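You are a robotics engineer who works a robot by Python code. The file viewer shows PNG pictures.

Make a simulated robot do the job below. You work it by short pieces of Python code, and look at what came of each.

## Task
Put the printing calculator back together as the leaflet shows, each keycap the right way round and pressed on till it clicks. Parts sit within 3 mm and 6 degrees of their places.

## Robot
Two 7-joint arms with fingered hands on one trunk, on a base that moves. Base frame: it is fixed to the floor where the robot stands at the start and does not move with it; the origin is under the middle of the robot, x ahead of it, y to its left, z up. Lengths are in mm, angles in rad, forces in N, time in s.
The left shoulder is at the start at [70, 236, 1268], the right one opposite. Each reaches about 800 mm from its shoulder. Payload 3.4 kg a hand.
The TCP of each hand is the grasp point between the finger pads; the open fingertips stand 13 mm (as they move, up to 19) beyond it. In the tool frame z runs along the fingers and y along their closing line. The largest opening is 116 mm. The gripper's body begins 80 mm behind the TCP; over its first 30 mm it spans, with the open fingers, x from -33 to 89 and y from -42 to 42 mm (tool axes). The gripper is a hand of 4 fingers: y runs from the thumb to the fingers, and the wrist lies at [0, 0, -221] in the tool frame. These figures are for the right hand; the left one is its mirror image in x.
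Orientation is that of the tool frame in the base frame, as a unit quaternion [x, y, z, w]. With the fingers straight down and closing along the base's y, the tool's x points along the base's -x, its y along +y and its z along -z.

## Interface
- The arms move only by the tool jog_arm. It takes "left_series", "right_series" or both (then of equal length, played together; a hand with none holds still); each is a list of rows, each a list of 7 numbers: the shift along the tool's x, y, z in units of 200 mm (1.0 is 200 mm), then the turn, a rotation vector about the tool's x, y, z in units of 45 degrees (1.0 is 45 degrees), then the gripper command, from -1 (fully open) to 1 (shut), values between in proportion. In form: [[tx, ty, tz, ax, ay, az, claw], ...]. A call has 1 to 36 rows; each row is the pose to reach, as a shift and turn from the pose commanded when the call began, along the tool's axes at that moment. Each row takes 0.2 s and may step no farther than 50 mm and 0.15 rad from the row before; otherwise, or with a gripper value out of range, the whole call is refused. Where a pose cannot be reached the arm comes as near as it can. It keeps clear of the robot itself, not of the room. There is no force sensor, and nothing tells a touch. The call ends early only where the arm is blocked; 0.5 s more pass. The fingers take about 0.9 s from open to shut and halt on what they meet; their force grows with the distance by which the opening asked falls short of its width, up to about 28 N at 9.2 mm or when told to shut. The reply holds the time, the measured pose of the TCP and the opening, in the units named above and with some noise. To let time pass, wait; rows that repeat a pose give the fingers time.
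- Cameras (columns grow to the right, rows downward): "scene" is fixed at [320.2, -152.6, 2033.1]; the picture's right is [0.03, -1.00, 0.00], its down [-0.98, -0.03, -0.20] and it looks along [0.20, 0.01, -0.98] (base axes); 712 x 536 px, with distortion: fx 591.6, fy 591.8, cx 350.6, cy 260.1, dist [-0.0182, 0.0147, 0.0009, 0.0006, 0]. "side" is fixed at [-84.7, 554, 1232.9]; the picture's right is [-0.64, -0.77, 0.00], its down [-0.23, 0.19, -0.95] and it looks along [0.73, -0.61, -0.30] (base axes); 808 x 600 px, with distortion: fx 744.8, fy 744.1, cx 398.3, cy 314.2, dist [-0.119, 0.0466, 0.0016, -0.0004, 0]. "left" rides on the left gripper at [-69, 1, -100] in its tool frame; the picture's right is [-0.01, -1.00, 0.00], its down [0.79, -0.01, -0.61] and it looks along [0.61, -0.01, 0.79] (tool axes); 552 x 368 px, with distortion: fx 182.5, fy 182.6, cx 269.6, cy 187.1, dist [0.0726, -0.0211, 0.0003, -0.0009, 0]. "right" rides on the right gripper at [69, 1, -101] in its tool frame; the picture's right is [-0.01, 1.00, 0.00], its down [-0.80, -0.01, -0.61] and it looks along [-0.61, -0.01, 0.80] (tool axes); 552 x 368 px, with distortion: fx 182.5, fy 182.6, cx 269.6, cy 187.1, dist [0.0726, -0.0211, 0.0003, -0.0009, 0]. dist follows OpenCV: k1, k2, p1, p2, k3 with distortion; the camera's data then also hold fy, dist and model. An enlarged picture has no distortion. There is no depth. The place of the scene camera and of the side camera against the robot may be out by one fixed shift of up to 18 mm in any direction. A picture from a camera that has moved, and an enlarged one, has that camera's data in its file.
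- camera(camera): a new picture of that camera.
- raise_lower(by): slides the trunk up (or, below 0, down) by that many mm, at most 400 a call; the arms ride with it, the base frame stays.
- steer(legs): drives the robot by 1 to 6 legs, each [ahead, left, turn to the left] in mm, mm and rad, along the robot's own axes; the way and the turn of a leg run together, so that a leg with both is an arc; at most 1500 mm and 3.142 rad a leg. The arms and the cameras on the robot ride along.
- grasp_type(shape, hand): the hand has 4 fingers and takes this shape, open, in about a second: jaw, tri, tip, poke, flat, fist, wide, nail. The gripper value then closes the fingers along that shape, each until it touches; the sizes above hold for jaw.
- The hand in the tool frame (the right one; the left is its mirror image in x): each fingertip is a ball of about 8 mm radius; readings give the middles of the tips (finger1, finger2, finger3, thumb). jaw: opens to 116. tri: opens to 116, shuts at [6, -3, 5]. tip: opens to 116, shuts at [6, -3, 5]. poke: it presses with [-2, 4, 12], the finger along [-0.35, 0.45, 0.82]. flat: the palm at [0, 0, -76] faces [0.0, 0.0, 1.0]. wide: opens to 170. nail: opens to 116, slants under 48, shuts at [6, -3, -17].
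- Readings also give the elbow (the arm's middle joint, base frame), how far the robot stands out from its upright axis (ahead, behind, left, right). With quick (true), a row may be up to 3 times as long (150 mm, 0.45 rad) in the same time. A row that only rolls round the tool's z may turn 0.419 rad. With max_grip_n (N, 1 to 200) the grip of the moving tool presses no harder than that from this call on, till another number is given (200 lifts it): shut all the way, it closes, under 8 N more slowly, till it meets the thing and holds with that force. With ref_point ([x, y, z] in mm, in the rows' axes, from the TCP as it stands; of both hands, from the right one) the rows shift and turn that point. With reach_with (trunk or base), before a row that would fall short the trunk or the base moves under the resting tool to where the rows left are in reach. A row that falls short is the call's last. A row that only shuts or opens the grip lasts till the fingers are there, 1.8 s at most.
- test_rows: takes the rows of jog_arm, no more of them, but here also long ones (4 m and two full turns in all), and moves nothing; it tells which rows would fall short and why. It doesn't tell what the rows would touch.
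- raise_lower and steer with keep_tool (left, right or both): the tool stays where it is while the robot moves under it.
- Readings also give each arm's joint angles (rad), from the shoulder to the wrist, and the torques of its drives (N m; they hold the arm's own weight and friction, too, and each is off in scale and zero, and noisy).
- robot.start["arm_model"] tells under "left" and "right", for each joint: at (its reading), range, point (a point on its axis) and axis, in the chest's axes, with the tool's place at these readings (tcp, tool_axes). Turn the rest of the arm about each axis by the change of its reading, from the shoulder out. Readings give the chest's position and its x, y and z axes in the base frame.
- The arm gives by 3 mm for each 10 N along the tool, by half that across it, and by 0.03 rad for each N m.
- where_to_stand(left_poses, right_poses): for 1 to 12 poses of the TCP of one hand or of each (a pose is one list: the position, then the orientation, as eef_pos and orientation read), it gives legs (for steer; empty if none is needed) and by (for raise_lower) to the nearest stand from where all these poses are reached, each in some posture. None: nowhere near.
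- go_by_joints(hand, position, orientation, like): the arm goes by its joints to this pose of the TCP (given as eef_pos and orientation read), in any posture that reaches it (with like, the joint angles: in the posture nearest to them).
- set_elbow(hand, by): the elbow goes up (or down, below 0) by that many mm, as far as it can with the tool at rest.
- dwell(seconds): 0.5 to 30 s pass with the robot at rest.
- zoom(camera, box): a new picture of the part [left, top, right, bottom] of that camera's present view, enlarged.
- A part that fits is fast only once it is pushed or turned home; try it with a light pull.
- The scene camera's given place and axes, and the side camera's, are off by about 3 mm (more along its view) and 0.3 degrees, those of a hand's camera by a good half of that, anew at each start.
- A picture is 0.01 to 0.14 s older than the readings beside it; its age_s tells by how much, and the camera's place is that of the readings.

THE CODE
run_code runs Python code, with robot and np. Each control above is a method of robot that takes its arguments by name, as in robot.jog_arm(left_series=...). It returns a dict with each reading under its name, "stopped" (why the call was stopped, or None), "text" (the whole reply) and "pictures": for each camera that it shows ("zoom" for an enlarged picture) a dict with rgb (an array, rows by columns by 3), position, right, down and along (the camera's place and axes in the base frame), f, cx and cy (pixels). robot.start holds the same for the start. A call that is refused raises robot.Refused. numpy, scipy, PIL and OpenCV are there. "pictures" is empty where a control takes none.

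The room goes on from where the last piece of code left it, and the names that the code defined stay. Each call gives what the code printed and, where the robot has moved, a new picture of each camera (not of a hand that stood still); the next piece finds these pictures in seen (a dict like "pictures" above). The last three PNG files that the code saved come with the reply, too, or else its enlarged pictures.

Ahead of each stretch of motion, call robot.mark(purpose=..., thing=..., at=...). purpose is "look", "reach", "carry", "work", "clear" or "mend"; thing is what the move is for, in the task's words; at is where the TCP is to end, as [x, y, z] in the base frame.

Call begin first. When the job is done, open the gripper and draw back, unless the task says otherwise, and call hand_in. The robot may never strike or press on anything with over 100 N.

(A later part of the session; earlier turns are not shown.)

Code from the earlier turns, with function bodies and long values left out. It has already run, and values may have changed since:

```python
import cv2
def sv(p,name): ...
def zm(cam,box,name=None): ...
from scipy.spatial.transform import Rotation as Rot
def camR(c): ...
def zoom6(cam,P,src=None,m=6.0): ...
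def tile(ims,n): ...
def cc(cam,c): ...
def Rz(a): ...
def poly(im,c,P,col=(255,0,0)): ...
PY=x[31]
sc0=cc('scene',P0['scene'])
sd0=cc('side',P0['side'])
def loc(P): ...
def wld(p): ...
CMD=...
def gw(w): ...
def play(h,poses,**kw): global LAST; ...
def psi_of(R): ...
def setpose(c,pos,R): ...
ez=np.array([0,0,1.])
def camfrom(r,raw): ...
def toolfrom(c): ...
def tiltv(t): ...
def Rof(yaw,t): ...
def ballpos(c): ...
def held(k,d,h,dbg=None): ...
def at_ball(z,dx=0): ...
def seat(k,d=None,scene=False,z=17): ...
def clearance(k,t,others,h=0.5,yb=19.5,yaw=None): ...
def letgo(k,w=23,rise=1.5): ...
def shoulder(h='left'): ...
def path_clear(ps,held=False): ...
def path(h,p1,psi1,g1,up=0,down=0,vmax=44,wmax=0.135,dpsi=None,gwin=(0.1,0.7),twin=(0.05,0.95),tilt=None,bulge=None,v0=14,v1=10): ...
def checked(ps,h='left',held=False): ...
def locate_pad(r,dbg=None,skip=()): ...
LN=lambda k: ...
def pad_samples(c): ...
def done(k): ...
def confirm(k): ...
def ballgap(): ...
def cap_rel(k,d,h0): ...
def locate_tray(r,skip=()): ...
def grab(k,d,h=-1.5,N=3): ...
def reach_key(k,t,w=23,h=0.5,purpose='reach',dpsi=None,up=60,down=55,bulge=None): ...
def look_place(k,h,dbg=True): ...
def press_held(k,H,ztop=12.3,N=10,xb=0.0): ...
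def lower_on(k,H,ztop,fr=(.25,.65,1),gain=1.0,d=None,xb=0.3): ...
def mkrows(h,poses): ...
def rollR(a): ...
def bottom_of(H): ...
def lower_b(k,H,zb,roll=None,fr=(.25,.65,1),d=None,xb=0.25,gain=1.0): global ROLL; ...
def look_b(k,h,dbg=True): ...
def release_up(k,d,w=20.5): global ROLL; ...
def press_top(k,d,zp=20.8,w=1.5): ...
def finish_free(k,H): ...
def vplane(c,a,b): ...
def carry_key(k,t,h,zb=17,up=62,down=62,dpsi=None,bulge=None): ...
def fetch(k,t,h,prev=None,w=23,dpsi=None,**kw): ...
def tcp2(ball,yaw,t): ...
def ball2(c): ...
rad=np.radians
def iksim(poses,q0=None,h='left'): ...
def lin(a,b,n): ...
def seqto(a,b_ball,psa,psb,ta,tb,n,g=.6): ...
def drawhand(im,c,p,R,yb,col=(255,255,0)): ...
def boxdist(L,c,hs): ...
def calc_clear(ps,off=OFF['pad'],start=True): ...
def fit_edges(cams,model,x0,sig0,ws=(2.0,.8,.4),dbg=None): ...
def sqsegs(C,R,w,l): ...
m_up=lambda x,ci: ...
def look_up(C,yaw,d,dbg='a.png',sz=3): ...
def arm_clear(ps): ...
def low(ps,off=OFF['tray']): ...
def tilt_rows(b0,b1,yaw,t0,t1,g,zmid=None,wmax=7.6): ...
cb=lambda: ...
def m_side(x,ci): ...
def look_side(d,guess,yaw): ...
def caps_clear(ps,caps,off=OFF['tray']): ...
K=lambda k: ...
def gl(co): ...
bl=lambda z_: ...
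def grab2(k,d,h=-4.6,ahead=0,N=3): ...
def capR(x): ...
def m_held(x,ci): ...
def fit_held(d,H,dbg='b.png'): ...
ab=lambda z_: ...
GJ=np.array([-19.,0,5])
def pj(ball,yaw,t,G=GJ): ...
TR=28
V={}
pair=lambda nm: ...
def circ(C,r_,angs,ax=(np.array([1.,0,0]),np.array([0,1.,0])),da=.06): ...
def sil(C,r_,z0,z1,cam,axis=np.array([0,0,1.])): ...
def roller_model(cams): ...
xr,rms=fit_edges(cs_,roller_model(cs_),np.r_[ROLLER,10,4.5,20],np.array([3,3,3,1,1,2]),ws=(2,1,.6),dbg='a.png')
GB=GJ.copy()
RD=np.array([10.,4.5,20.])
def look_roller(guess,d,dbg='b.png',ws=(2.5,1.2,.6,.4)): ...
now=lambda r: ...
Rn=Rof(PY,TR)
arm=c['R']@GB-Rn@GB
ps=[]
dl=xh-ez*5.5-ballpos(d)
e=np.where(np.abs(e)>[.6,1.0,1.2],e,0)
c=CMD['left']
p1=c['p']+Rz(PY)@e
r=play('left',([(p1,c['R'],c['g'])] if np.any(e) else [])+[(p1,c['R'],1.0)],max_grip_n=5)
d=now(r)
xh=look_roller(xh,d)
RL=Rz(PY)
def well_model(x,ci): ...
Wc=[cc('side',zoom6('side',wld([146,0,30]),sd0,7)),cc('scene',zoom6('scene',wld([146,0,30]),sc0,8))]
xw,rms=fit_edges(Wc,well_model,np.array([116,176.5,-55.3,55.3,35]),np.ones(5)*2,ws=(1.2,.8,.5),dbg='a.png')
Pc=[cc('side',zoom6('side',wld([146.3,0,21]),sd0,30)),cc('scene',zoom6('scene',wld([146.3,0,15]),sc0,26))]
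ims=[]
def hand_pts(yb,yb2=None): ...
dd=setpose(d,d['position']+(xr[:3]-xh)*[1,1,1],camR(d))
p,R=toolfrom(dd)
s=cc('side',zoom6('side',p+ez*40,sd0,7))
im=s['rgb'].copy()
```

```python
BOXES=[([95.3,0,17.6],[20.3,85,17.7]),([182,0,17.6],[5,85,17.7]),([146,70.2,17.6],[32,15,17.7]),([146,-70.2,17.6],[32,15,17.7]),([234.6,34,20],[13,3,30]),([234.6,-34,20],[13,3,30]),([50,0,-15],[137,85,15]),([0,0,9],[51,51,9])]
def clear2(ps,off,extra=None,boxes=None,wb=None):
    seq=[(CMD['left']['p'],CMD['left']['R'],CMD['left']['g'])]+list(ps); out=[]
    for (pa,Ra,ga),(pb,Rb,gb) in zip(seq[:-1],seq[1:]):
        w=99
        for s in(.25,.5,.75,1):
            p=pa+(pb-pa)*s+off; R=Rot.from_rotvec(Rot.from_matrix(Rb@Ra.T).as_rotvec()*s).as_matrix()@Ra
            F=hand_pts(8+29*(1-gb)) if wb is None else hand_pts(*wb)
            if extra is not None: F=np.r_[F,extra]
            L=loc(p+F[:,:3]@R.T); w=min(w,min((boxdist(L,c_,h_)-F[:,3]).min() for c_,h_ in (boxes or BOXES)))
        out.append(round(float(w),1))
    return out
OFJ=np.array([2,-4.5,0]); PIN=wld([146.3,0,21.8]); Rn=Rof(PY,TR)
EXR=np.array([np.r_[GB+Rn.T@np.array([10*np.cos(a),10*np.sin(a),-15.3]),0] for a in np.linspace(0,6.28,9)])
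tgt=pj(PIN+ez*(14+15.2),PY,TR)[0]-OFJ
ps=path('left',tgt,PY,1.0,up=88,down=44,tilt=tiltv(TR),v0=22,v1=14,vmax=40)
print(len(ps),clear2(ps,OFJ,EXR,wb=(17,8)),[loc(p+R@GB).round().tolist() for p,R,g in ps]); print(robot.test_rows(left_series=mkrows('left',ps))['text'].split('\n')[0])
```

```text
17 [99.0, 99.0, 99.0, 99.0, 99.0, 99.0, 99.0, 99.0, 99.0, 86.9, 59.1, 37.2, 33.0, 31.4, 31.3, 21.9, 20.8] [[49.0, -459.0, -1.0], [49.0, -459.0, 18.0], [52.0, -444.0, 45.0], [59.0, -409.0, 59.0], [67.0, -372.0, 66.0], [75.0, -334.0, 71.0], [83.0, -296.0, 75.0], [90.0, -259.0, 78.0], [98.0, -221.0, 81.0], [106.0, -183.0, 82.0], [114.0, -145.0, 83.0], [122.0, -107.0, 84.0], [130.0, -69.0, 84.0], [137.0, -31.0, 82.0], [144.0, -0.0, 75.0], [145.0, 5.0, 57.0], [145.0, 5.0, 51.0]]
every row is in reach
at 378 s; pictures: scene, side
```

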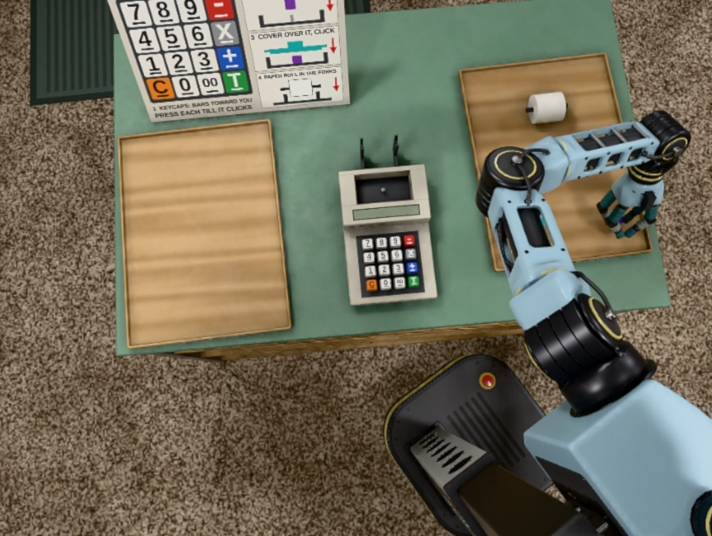

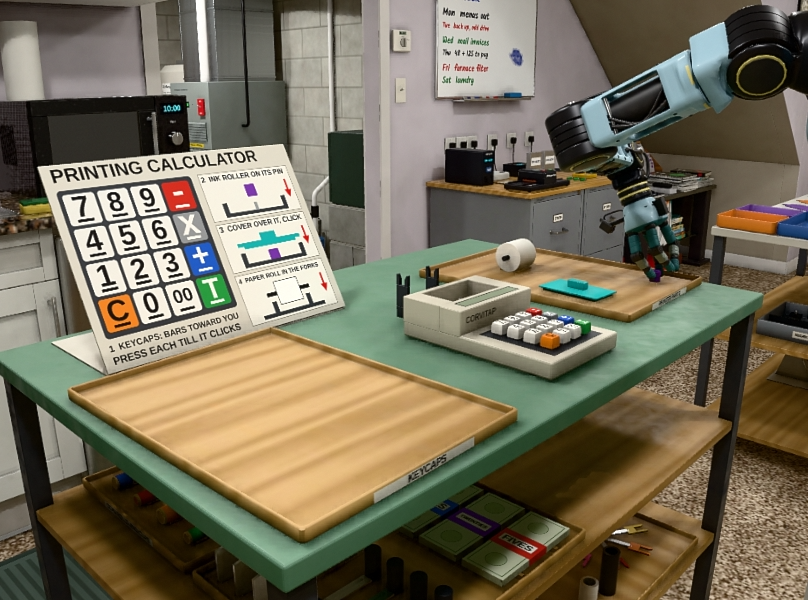

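```python
ps=path('left',tgt,PY,1.0,up=76,down=36,tilt=tiltv(TR),v0=22,v1=10,vmax=40); assert min(clear2(ps,OFJ,EXR,wb=(17,8)))>15
robot.mark(purpose='carry',thing='ink roller',at=[float(a) for a in tgt-ez*22])
r=play('left',ps); print(r['time_s'],r['left_fingertips'],r['left_joint angles'],r['left_elbow'],r['left_eef_pos'],CMD['left']['p'])
d=now(r); xh=look_roller(ballpos(d)+ez*4.8,d,None); print(loc(xh))
z=setpose(zm('left',[205,70,335,170]),d['position'],camR(d)); sv(z,'b.png'); sv(zoom6('side',PIN+ez*20,sd0,12),'a.png')
```

```text
382.0 [[-19.0, 16.4, 4.7], [18.9, 5.8, 4.5], [18.7, -6.0, 3.4], [-19.7, -15.2, 3.5]] [0.487, 2.023, -1.606, 1.384, -0.693, 1.25, -1.576] [573.0, -236.6, 1354.2] [690.1, -204.1, 950.1] [ 686.5  -203.04  951.11]
roller top [ 704.81 -201.81  941.72] rms 0.054 rel ball [0.5 0.6 5. ]
[148.72   3.87  54.94]
at 382 s; pictures: scene, left, side, b.png, a.png
```

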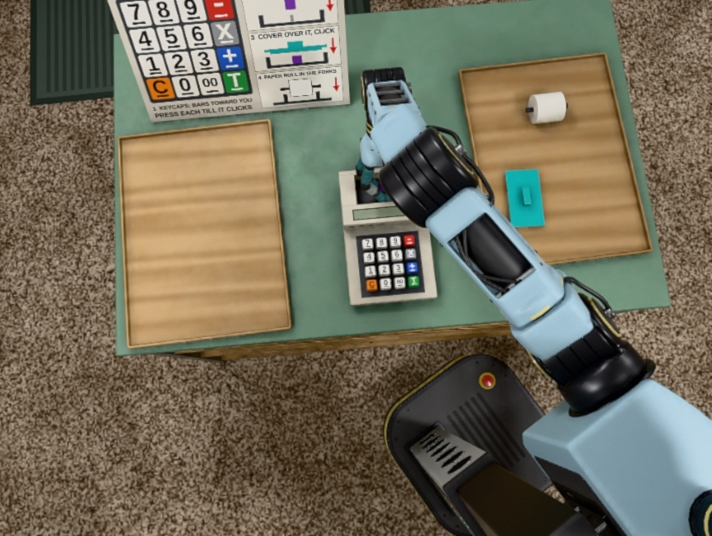

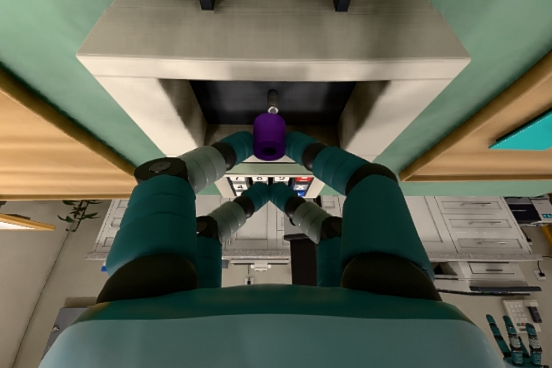

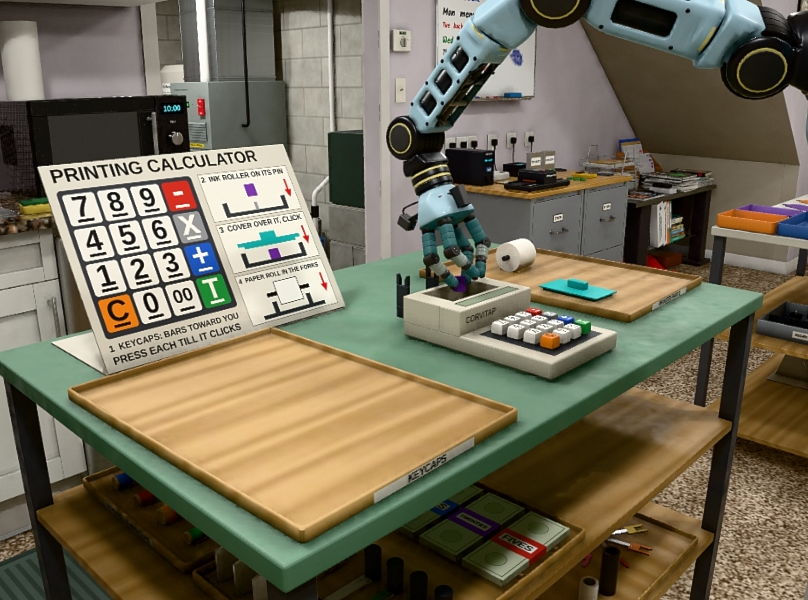

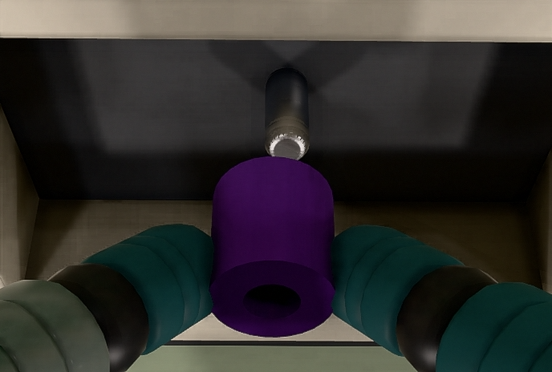

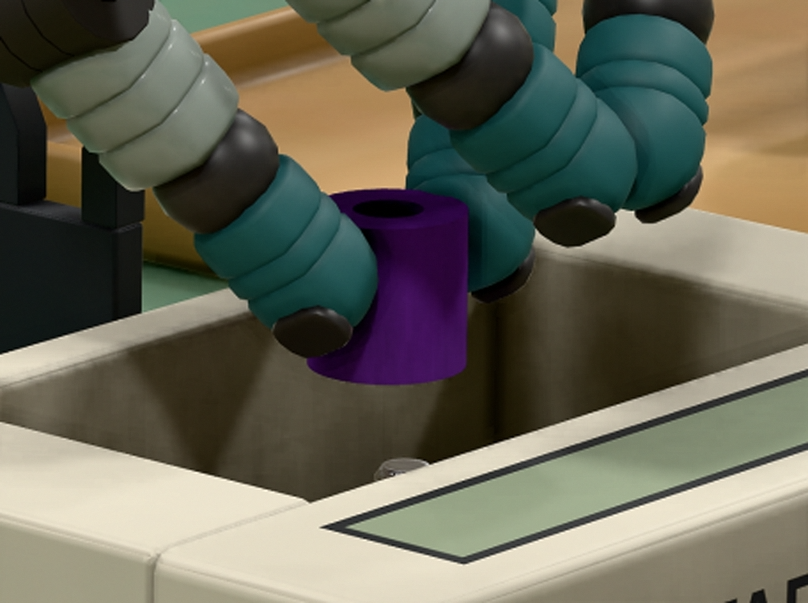

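```python
def purple(c):
    a=c['rgb'].astype(float); v=((a[...,0]+a[...,2])/2-a[...,1])/(a.sum(2)/3+25); o=dict(c); o['rgb']=np.repeat(np.clip(v*170+30,0,255).astype(np.uint8)[...,None],3,2); return o
def roller_pin(d,guess,shift0,dbg='a.png',pin=True):
    z=setpose(zm('left',[225,80,315,170]),d['position'],camR(d)); zw=setpose(zm('left',[130,50,410,200]),d['position'],camR(d)); s=cc('side',zoom6('side',guess,sd0,16))
    cams=[purple(z),z,purple(s),zw]
    def m(x,ci):
        C=x[:3]; sh=x[3:6]; rp=x[6]
        if ci==0:
            C=C-sh; v=z['position']-C; a0=np.arctan2(v[1],v[0])
            return circ(C,10,a0+np.pi+np.linspace(-1.2,1.2,6))+sil(C,10,-10,-18,z)+circ(C-ez*20,10,a0+np.linspace(-1.1,1.1,5))
        if ci==1:
            if not pin: return []
            P=PIN-sh; return sil(P,rp,-4,-9,z)
        if ci==2:
            v=s['position']-C; a0=np.arctan2(v[1],v[0]); L=loc(C)[2]
            return circ(C,10,a0+np.pi+np.linspace(-.5,.5,3))+sil(C,10,-2,-min(17,L-37),s)[:1]+(circ(C-ez*20,10,a0+np.linspace(-.7,.9,4)) if L>53 else [])
        P=lambda a,b:wld([a,b,35.1])-sh
        return [(P(176.85,-45),P(176.85,45)),(P(135,55.3),P(170,55.3)),(P(135,-55.3),P(170,-55.3))]
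    x,rms=fit_edges(cams,m,np.r_[guess,shift0,4.0],np.array([3,3,3,3,3,3,.2]),ws=(2,1.2,.7,.45),dbg=None)
    ims=[]
    for ci,c_ in enumerate([z,z,s,zw]):
        im=c_['rgb'].copy()
        for sg in m(x,ci): poly(im,c_,np.array(sg[:2]),(255,255,0))
        if ci==1: poly(im,c_,np.array([q_[0] for q_ in circ(PIN-x[3:6],2.5,np.linspace(0,6.28,24))]))
        ims.append(cv2.resize(im,(500,int(500*im.shape[0]/im.shape[1])))); ims[-1]=np.pad(ims[-1],((0,500-ims[-1].shape[0]),(0,0),(0,0)))
    sv(tile(ims,2),dbg)
    print('roller bottom rel pin top',loc(x[:3]-ez*20)-loc(PIN),'hand shift',x[3:6],'pin r %.2f rms %.3f'%(x[6],rms)); return x
sh0=np.array([-.5,-1.5,0]); xp=roller_pin(d,xh+sh0,sh0)
```

```text
roller bottom rel pin top [ 1.62  2.39 13.66] hand shift [-1.06 -1.55  0.36] pin r 3.98 rms 0.085
at 382 s; pictures: a.png
```

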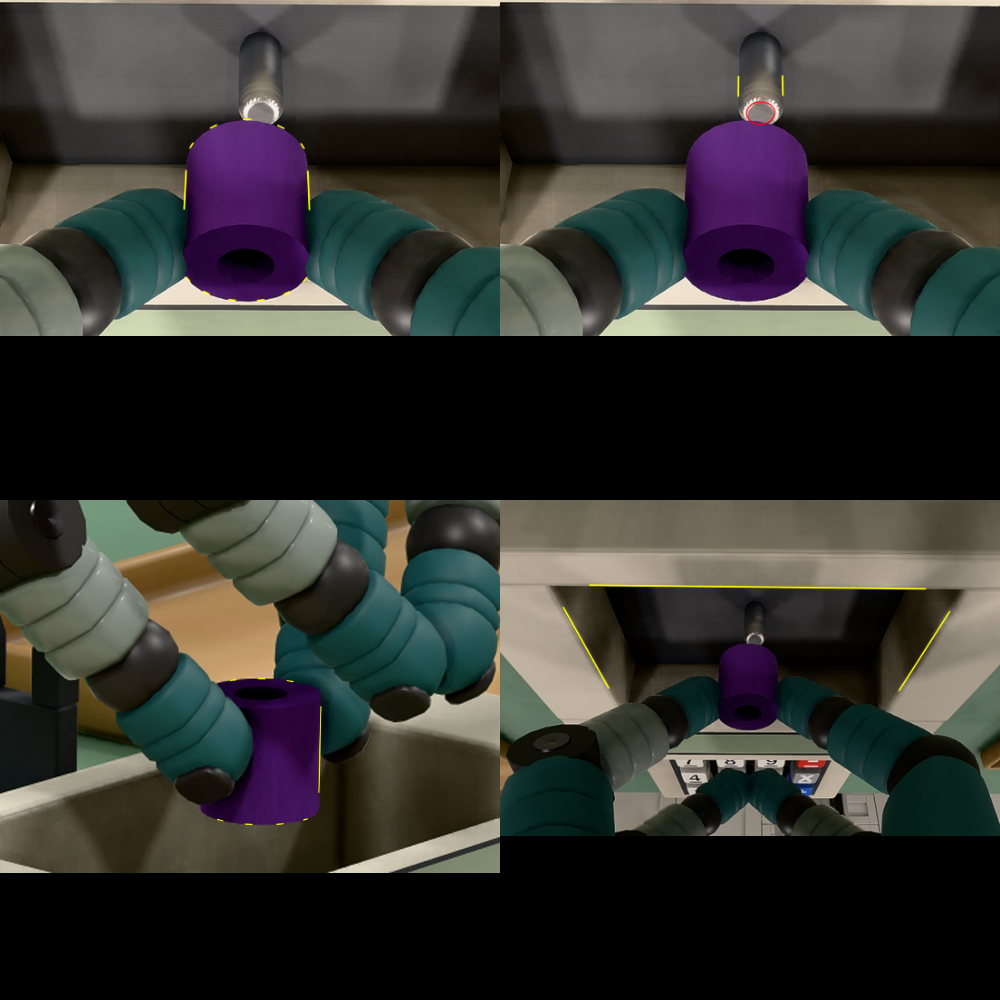

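```python
c=CMD['left']; dl=PIN+ez*22.3-xp[:3]
r=play('left',[(c['p']+dl*[1,1,f_],c['R'],1.0) for f_ in(.25,.65,1)]); d=now(r)
xp=roller_pin(d,xp[:3]+dl,xp[3:6],pin=False)
```

```text
roller bottom rel pin top [-0.14  0.17  2.  ] hand shift [ 0.64 -0.9  -1.01] pin r 4.00 rms 0.080
at 383 s; pictures: scene, left, side, a.png
```

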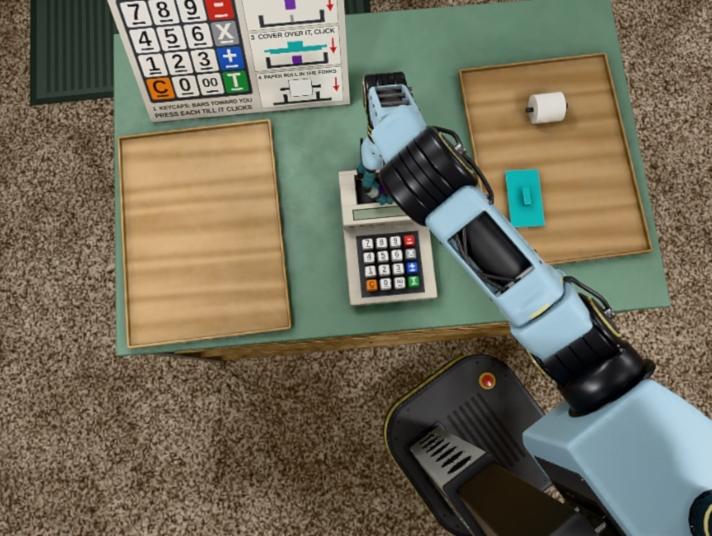

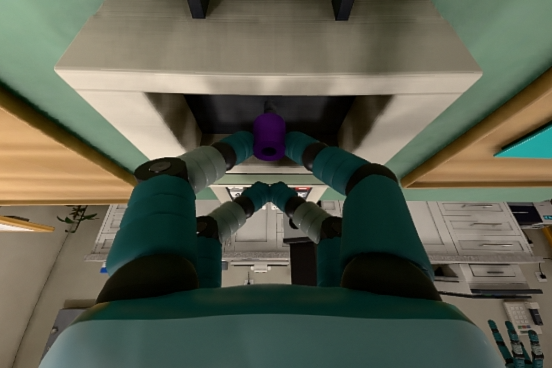

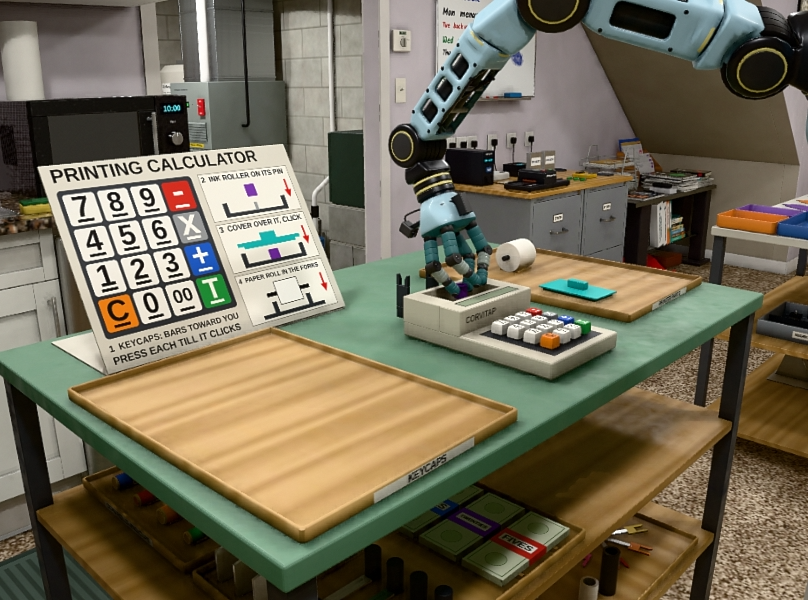

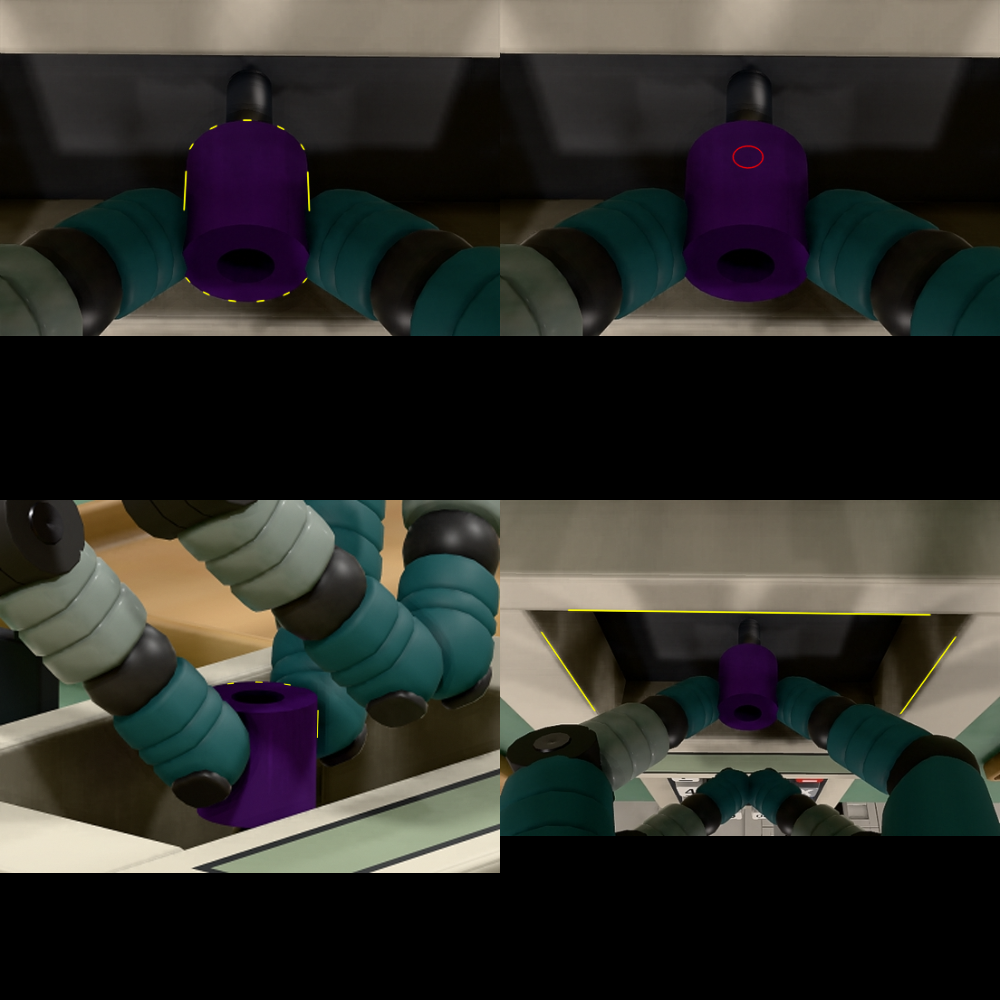

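```python
c=CMD['left']; robot.mark(purpose='work',thing='ink roller',at=[float(a) for a in c['p']-ez*10.5])
sh=RL@np.array([.1,-.15,0])
r=play('left',[(c['p']+sh-ez*z_,c['R'],1.0) for z_ in(1.5,4.5,8,10.5)]); d=now(r); print(r['left_eef_pos'],CMD['left']['p'],r['left_fingertips'])
xh=look_roller(ballpos(d)+ez*5,d,None,ws=(.8,.5)); print(loc(xh))
sv(zm('left',[225,80,315,170]),'b.png'); sv(zoom6('side',PIN+ez*15,sd0,14),'a.png')
```

```text
[685.8, -208.6, 928.7] [ 685.27 -205.73  929.25] [[-18.8, 12.7, 2.6], [18.9, 5.8, 4.5], [18.7, -6.0, 3.4], [-19.7, -15.2, 3.5]]
roller top [ 701.17 -206.15  921.59] rms 0.136 rel ball [1.17 0.64 6.28]
[144.62  -0.04  34.81]
at 384 s; pictures: scene, left, side, b.png, a.png
```

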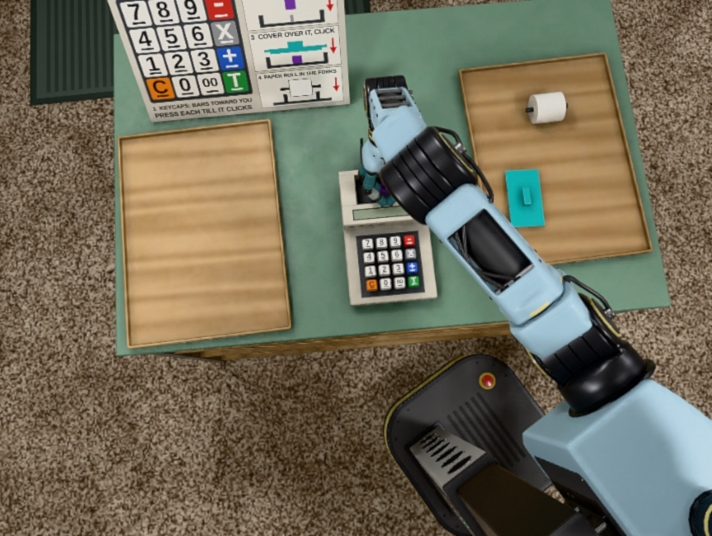

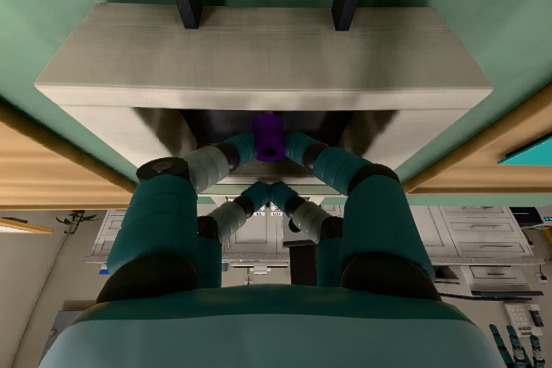

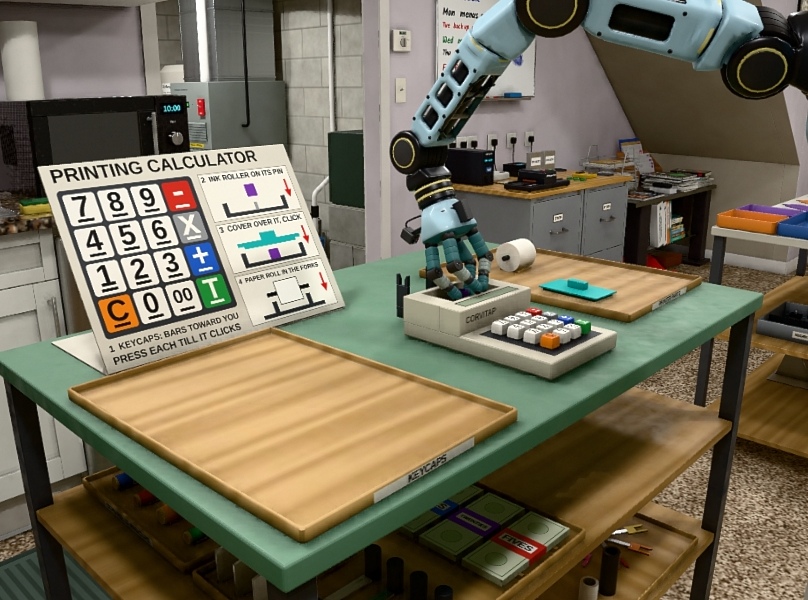

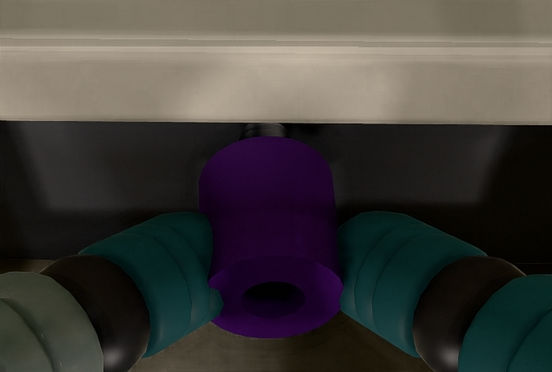

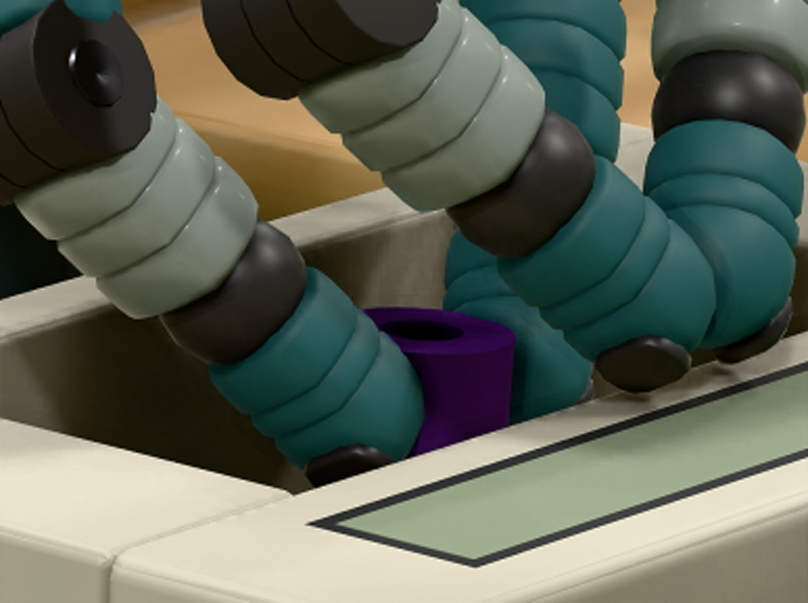

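```python
c=CMD['left']; robot.mark(purpose='clear',thing='ink roller',at=[float(a) for a in c['p']+ez*30])
r=play('left',[(c['p'],c['R'],gw(26))]); d=now(r); print(r['left_fingertips'])
sv(zm('left',[225,80,315,170]),'b.png'); sv(zoom6('side',PIN+ez*15,sd0,14),'a.png')
```

```text
[[-19.6, 20.7, 5.5], [18.3, 27.0, 4.5], [18.3, -27.1, 5.4], [-19.8, -20.7, 4.7]]
at 386 s; pictures: scene, left, side, b.png, a.png
```

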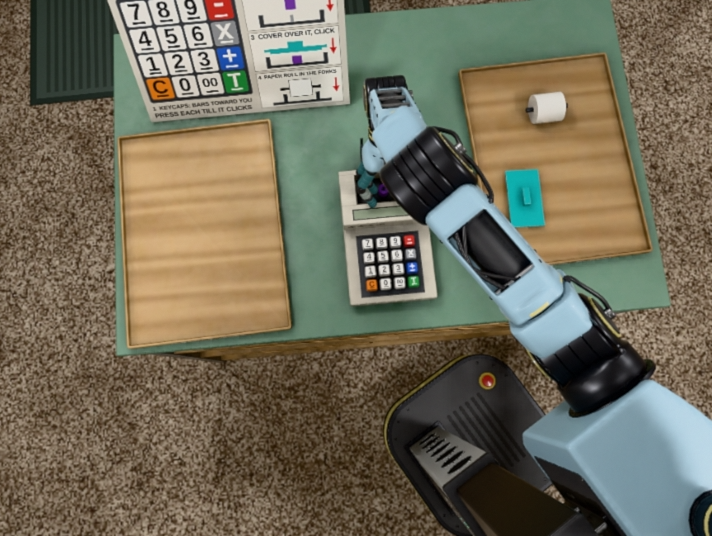

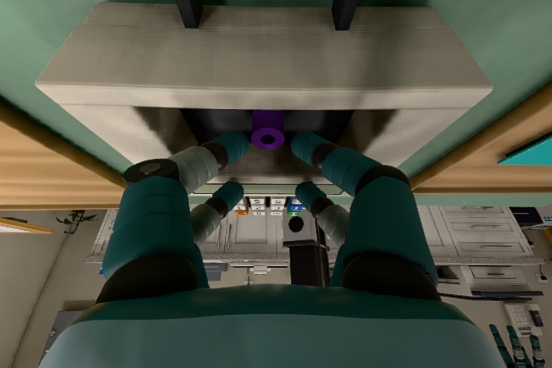

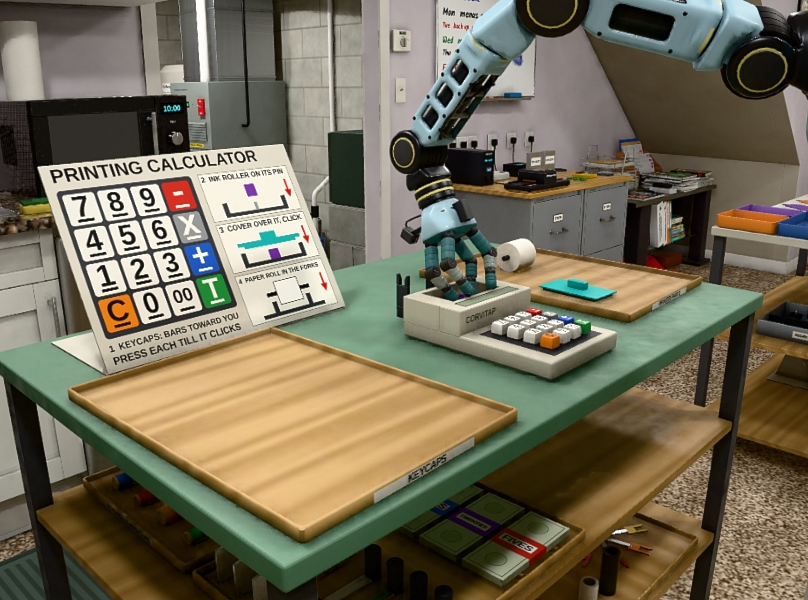

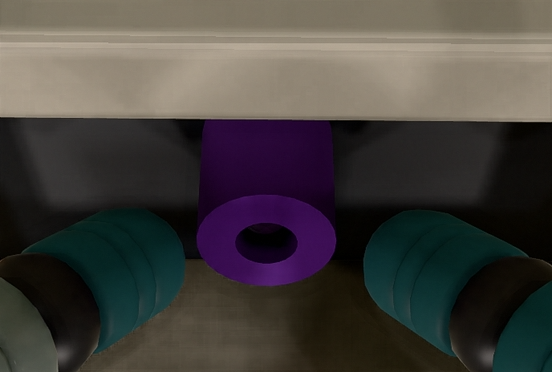

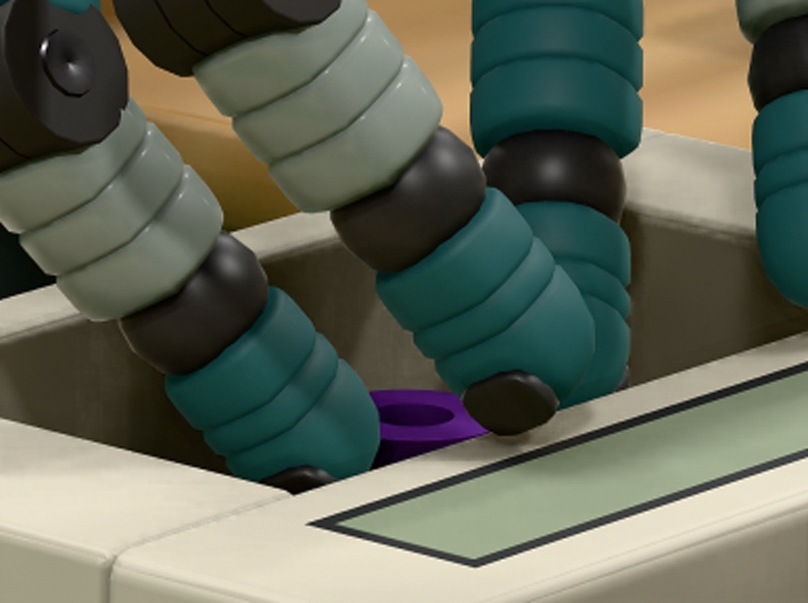

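```python
def floor_model(x,ci): return [(wld([176.7,-45,x[0]]),wld([176.7,45,x[0]]))]
xf,rms=fit_edges([Wc[1]],floor_model,np.array([4.]),np.array([5.]),ws=(1.5,.8,.5),dbg='c.png'); print('well floor z',xf,rms)
s=cc('side',zoom6('side',PIN+ez*4,sd0,24)); im=s['rgb'].copy()
for r_ in(10,4.5): poly(im,s,np.array([q_[0] for q_ in circ(wld([146.3,0,25]),r_,np.linspace(0,6.28,40),da=0)]),(255,255,0))
sv(im,'a.png')
sc=cc('scene',zoom6('scene',PIN,sc0,20)); im=sc['rgb'].copy()
for r_ in(10,4.5): poly(im,sc,np.array([q_[0] for q_ in circ(wld([146.3,0,25]),r_,np.linspace(0,6.28,40),da=0)]),(255,255,0))
sv(im,'b.png')
```

```text
well floor z [4.76] 0.04667142042531893
at 386 s; pictures: c.png, a.png, b.png
```

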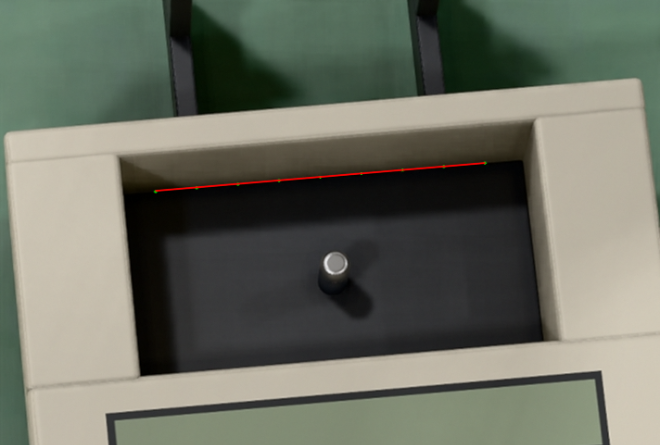

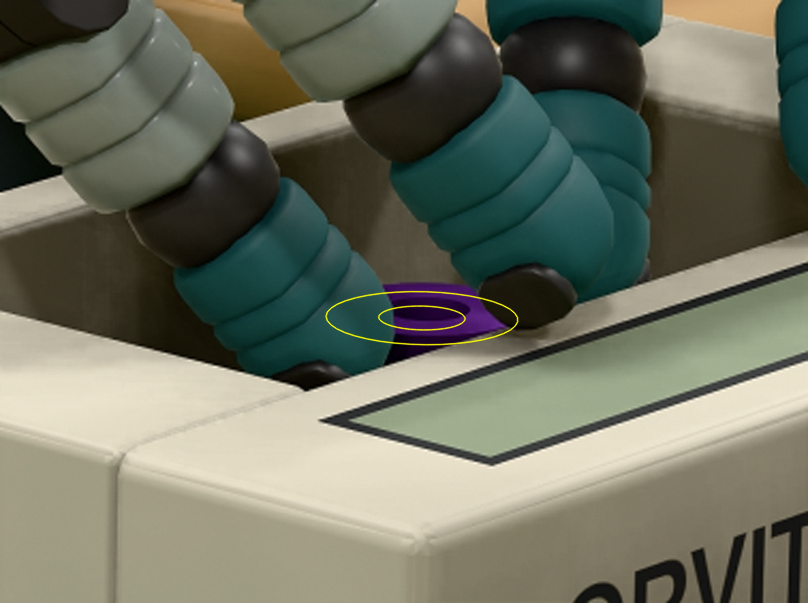

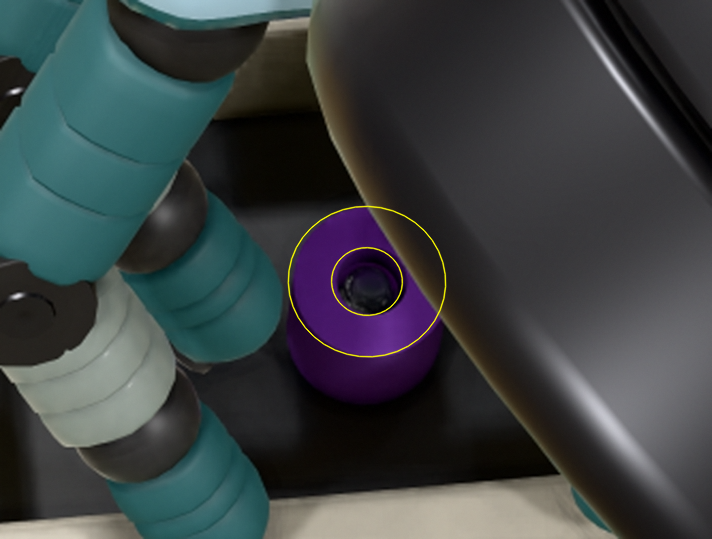

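```python
zc=setpose(z,z['position']+np.array([-1.06,-1.55,.36]),camR(z))
zb_=dict(zc); zb_['rgb']=np.clip(zc['rgb'].astype(float)*3,0,255).astype(np.uint8)
def fm(x,ci):
    B=wld([146.3,0,x[0]]); v=zc['position']-B; a0=np.arctan2(v[1],v[0])
    return circ(B,4,a0+np.linspace(-.7,.7,4),da=.12)+[(wld([115.9,20,x[1]]),wld([115.9,48,x[1]])),(wld([115.9,-20,x[1]]),wld([115.9,-48,x[1]])),(wld([120,55,x[2]]),wld([140,55,x[2]])),(wld([120,-55.1,x[2]]),wld([135,-55.1,x[2]]))]
xf,rms=fit_edges([zb_],fm,np.array([5.3,5.3,5.3]),np.ones(3)*4,ws=(1.2,.8,.5),dbg='a.png'); print('floor by pin base, front edge, side edges',xf,rms)
s=cc('side',zoom6('side',PIN+ez*4,sd0,24)); zz=setpose(zm('left',[235,95,305,165]),d['position'],camR(d))
def tm(x,ci):
    C=wld(x[:3]); return circ(C,4.5,np.linspace(0,6.28,9)[:-1],da=.12)+(circ(C,10,np.array([-.75,-.6,-.45,-.3]),da=.05) if ci==0 else circ(C,10,np.array([1.2,1.6,2.0]),da=.05))
xt,rms=fit_edges([s,sc],tm,np.array([146.3,0,25.8]),np.ones(3),ws=(.6,.4),dbg='b.png'); print('roller top',xt,rms)
```

```text
floor by pin base, front edge, side edges [6.11 5.23 5.11] 0.05442008904842814
roller top [146.03  -0.52  25.96] 0.06518795710539813
at 386 s; pictures: a.png, b.png
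```

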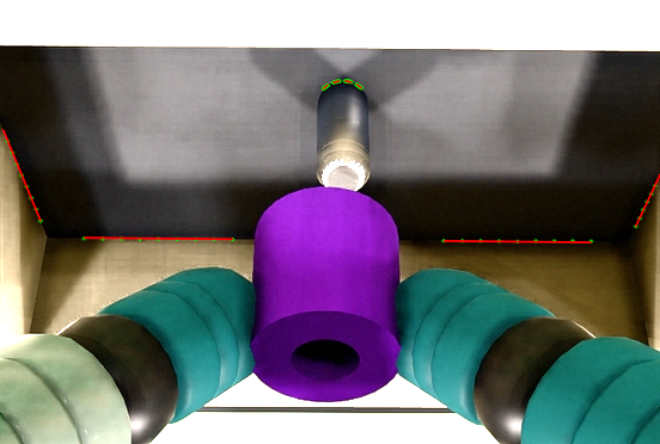

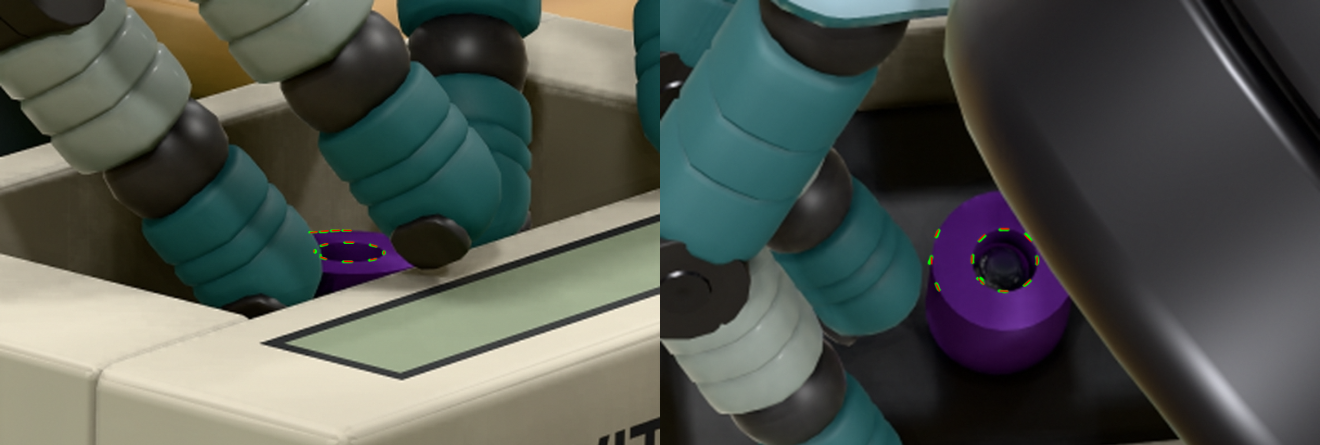

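```python
c=CMD['left']; zb0=28.3; base=c['p']+RL@np.array([1.0,0.8,0]); at=lambda z_:base+ez*(z_-zb0); g=gw(1.5)
robot.mark(purpose='work',thing='ink roller',at=[float(a) for a in at(32)])
ps=[(at(33),c['R'],c['g']),(at(39),c['R'],c['g']),(at(40),c['R'],gw(10)),(at(39),c['R'],g),(at(35.5),c['R'],g),(at(32.6),c['R'],g),(at(31.8),c['R'],g)]
r=play('left',ps,max_grip_n=200); d=now(r); print(loc(ballpos(d)),r['left_fingertips'],r['left_eef_pos'],CMD['left']['p'])
sv(zoom6('side',PIN+ez*8,sd0,16),'a.png')
def cover_model(x,ci):
    C=x[:3]; R=Rz(x[3]); L,W=x[4]/2,x[5]/2; P=lambda *a:C+R@np.array(a,float)
    S=[(P(L,-W+3,0),P(L,W-3,0)),(P(-L+3,-W,0),P(L-3,-W,0))]     # far edges, as both fixed cameras see them
    S+=[(P(-L,-W+3,-x[6]),P(-L,W-3,-x[6])),(P(-L+3,W,-x[6]),P(L-3,W,-x[6]))]
    hl,hw,hh=x[7]/2,x[8]/2,x[9]
    if ci==0: S+=[(P(-hl+3,-hw+.5,hh),P(hl-3,-hw+.5,hh))]
    return S
xc,rms=fit_edges(list(V['cover']),cover_model,np.array([703.7,-496.1,872.5,rad(4),120,68,2.5,34,12,14.5]),np.array([3,3,2,.05,2,2,1,.1,.1,2]),ws=(1.5,.8,.5),dbg='b.png'); print(xc,np.degrees(xc[3]),rms)
```

```text
[144.98   0.72  34.41] [[-18.4, 8.4, 5.0], [18.9, 6.4, 3.3], [18.3, -2.8, 3.8], [-17.7, -9.1, 3.6]] [687.1, -207.1, 934.5] [ 686.18 -204.82  932.75]
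[ 703.87 -496.57  873.3     0.07  119.27   66.89    3.03   34.     12.     13.84] 4.284047470157504 0.08189431494694474
at 388 s; pictures: scene, left, side, a.png, b.png
```

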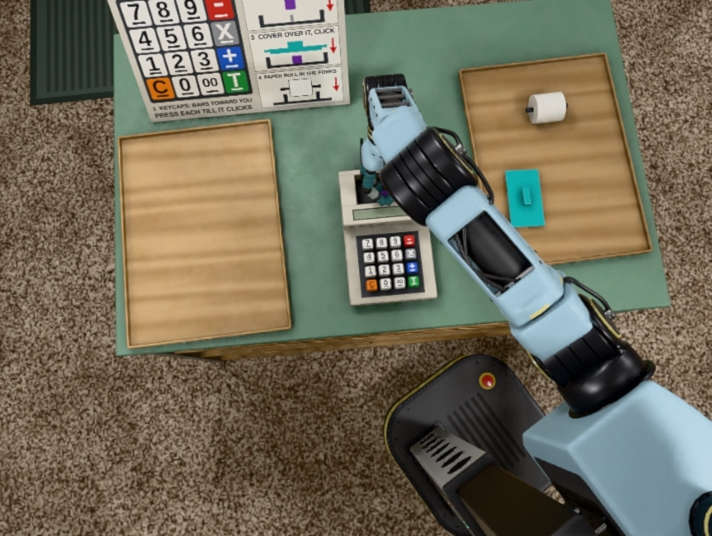

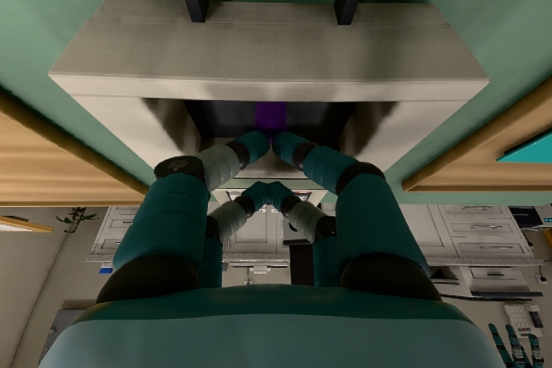

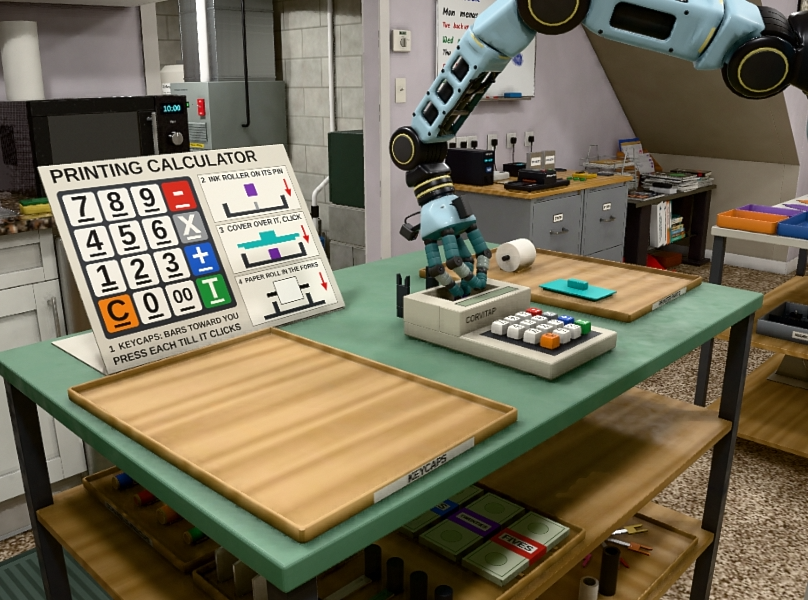

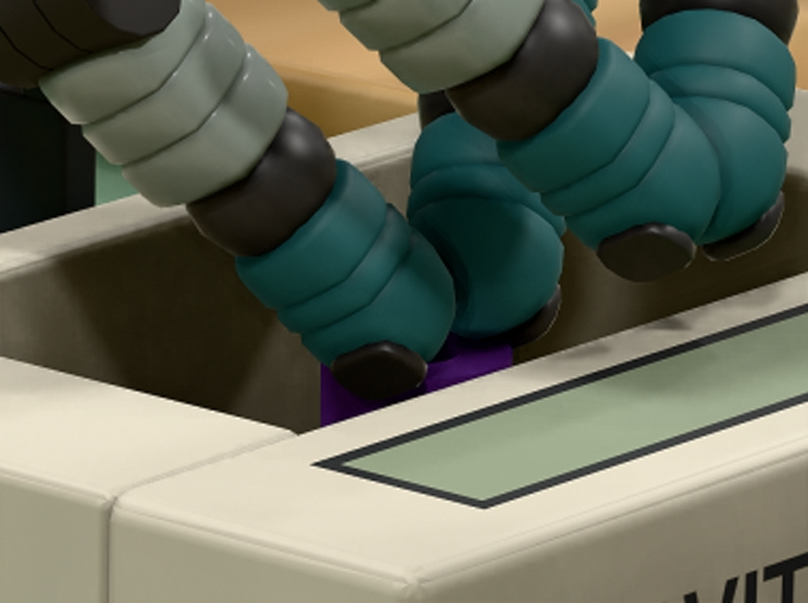

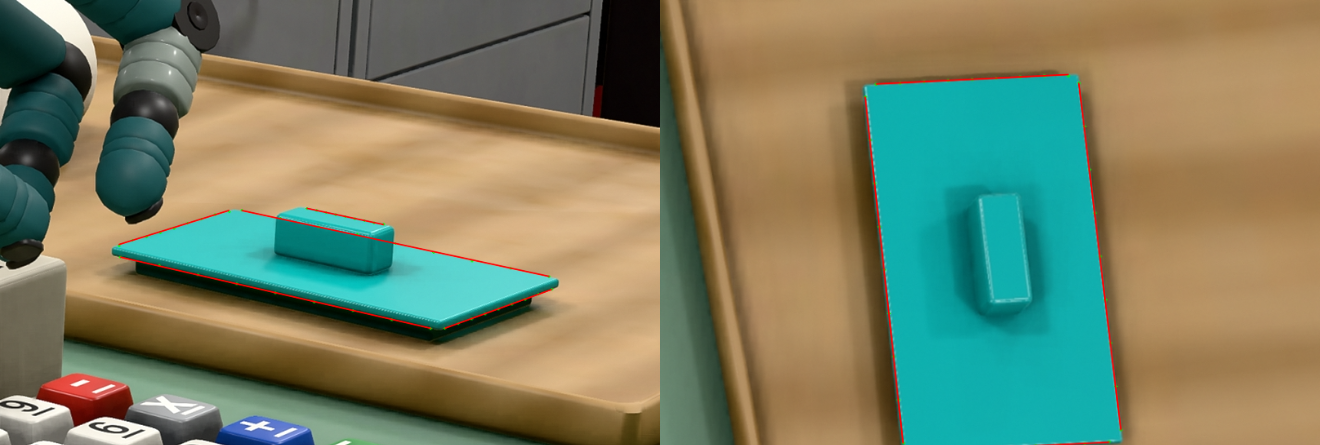

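```python
COV=xc[:3].copy(); YC=xc[3]; TC=4; OFT=np.array([2,-3.5,0])
tgt=pj(COV+ez*(14+16),YC,TC)[0]-OFT
ps=path('left',tgt,YC,gw(23),up=48,down=62,tilt=tiltv(TC),twin=(0.2,0.9),gwin=(0.15,0.7),v0=20,v1=10)
print(len(ps),clear2(ps,OFJ),[loc(p+R@GB).round().tolist() for p,R,g in ps]); assert min(clear2(ps,OFJ)[1:])>5
assert robot.test_rows(left_series=mkrows('left',ps))['text'].startswith('every')
robot.mark(purpose='reach',thing='cover',at=[float(a) for a in tgt-ez*21])
r=play('left',ps); print(r['time_s'],r['left_joint angles'],r['left_elbow'],r['left_fingertips'])
s=cc('side',zoom6('side',PIN+ez*4,sd0,24)); sc=cc('scene',zoom6('scene',PIN,sc0,20))
xt,rms=fit_edges([s,sc],tm,np.array([146.2,-.2,25.8]),np.ones(3),ws=(.7,.4),dbg='b.png'); print('roller top',xt,rms)
d=now(r); sv(zm('left',[150,10,390,230]),'a.png')
```

```text
11 [8.5, 19.3, 27.1, 27.0, 29.0, 42.3, 73.3, 99.0, 99.0, 99.0, 99.0] [[144.0, 3.0, 40.0], [144.0, 1.0, 61.0], [140.0, -34.0, 70.0], [135.0, -77.0, 73.0], [131.0, -121.0, 73.0], [126.0, -164.0, 72.0], [122.0, -208.0, 68.0], [117.0, -250.0, 61.0], [114.0, -282.0, 45.0], [113.0, -285.0, 24.0], [113.0, -285.0, 17.0]]
390.3 [0.113, 1.836, -0.766, 2.065, -1.545, 0.892, -0.23] [612.9, -279.0, 1325.7] [[-19.9, 18.9, 4.5], [18.9, 19.2, 5.3], [20.0, -19.7, 5.0], [-17.6, -18.2, 5.7]]
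roller top [146.63  -0.25  25.46] 0.14497823229285828
at 390 s; pictures: scene, left, side, b.png, a.png
```

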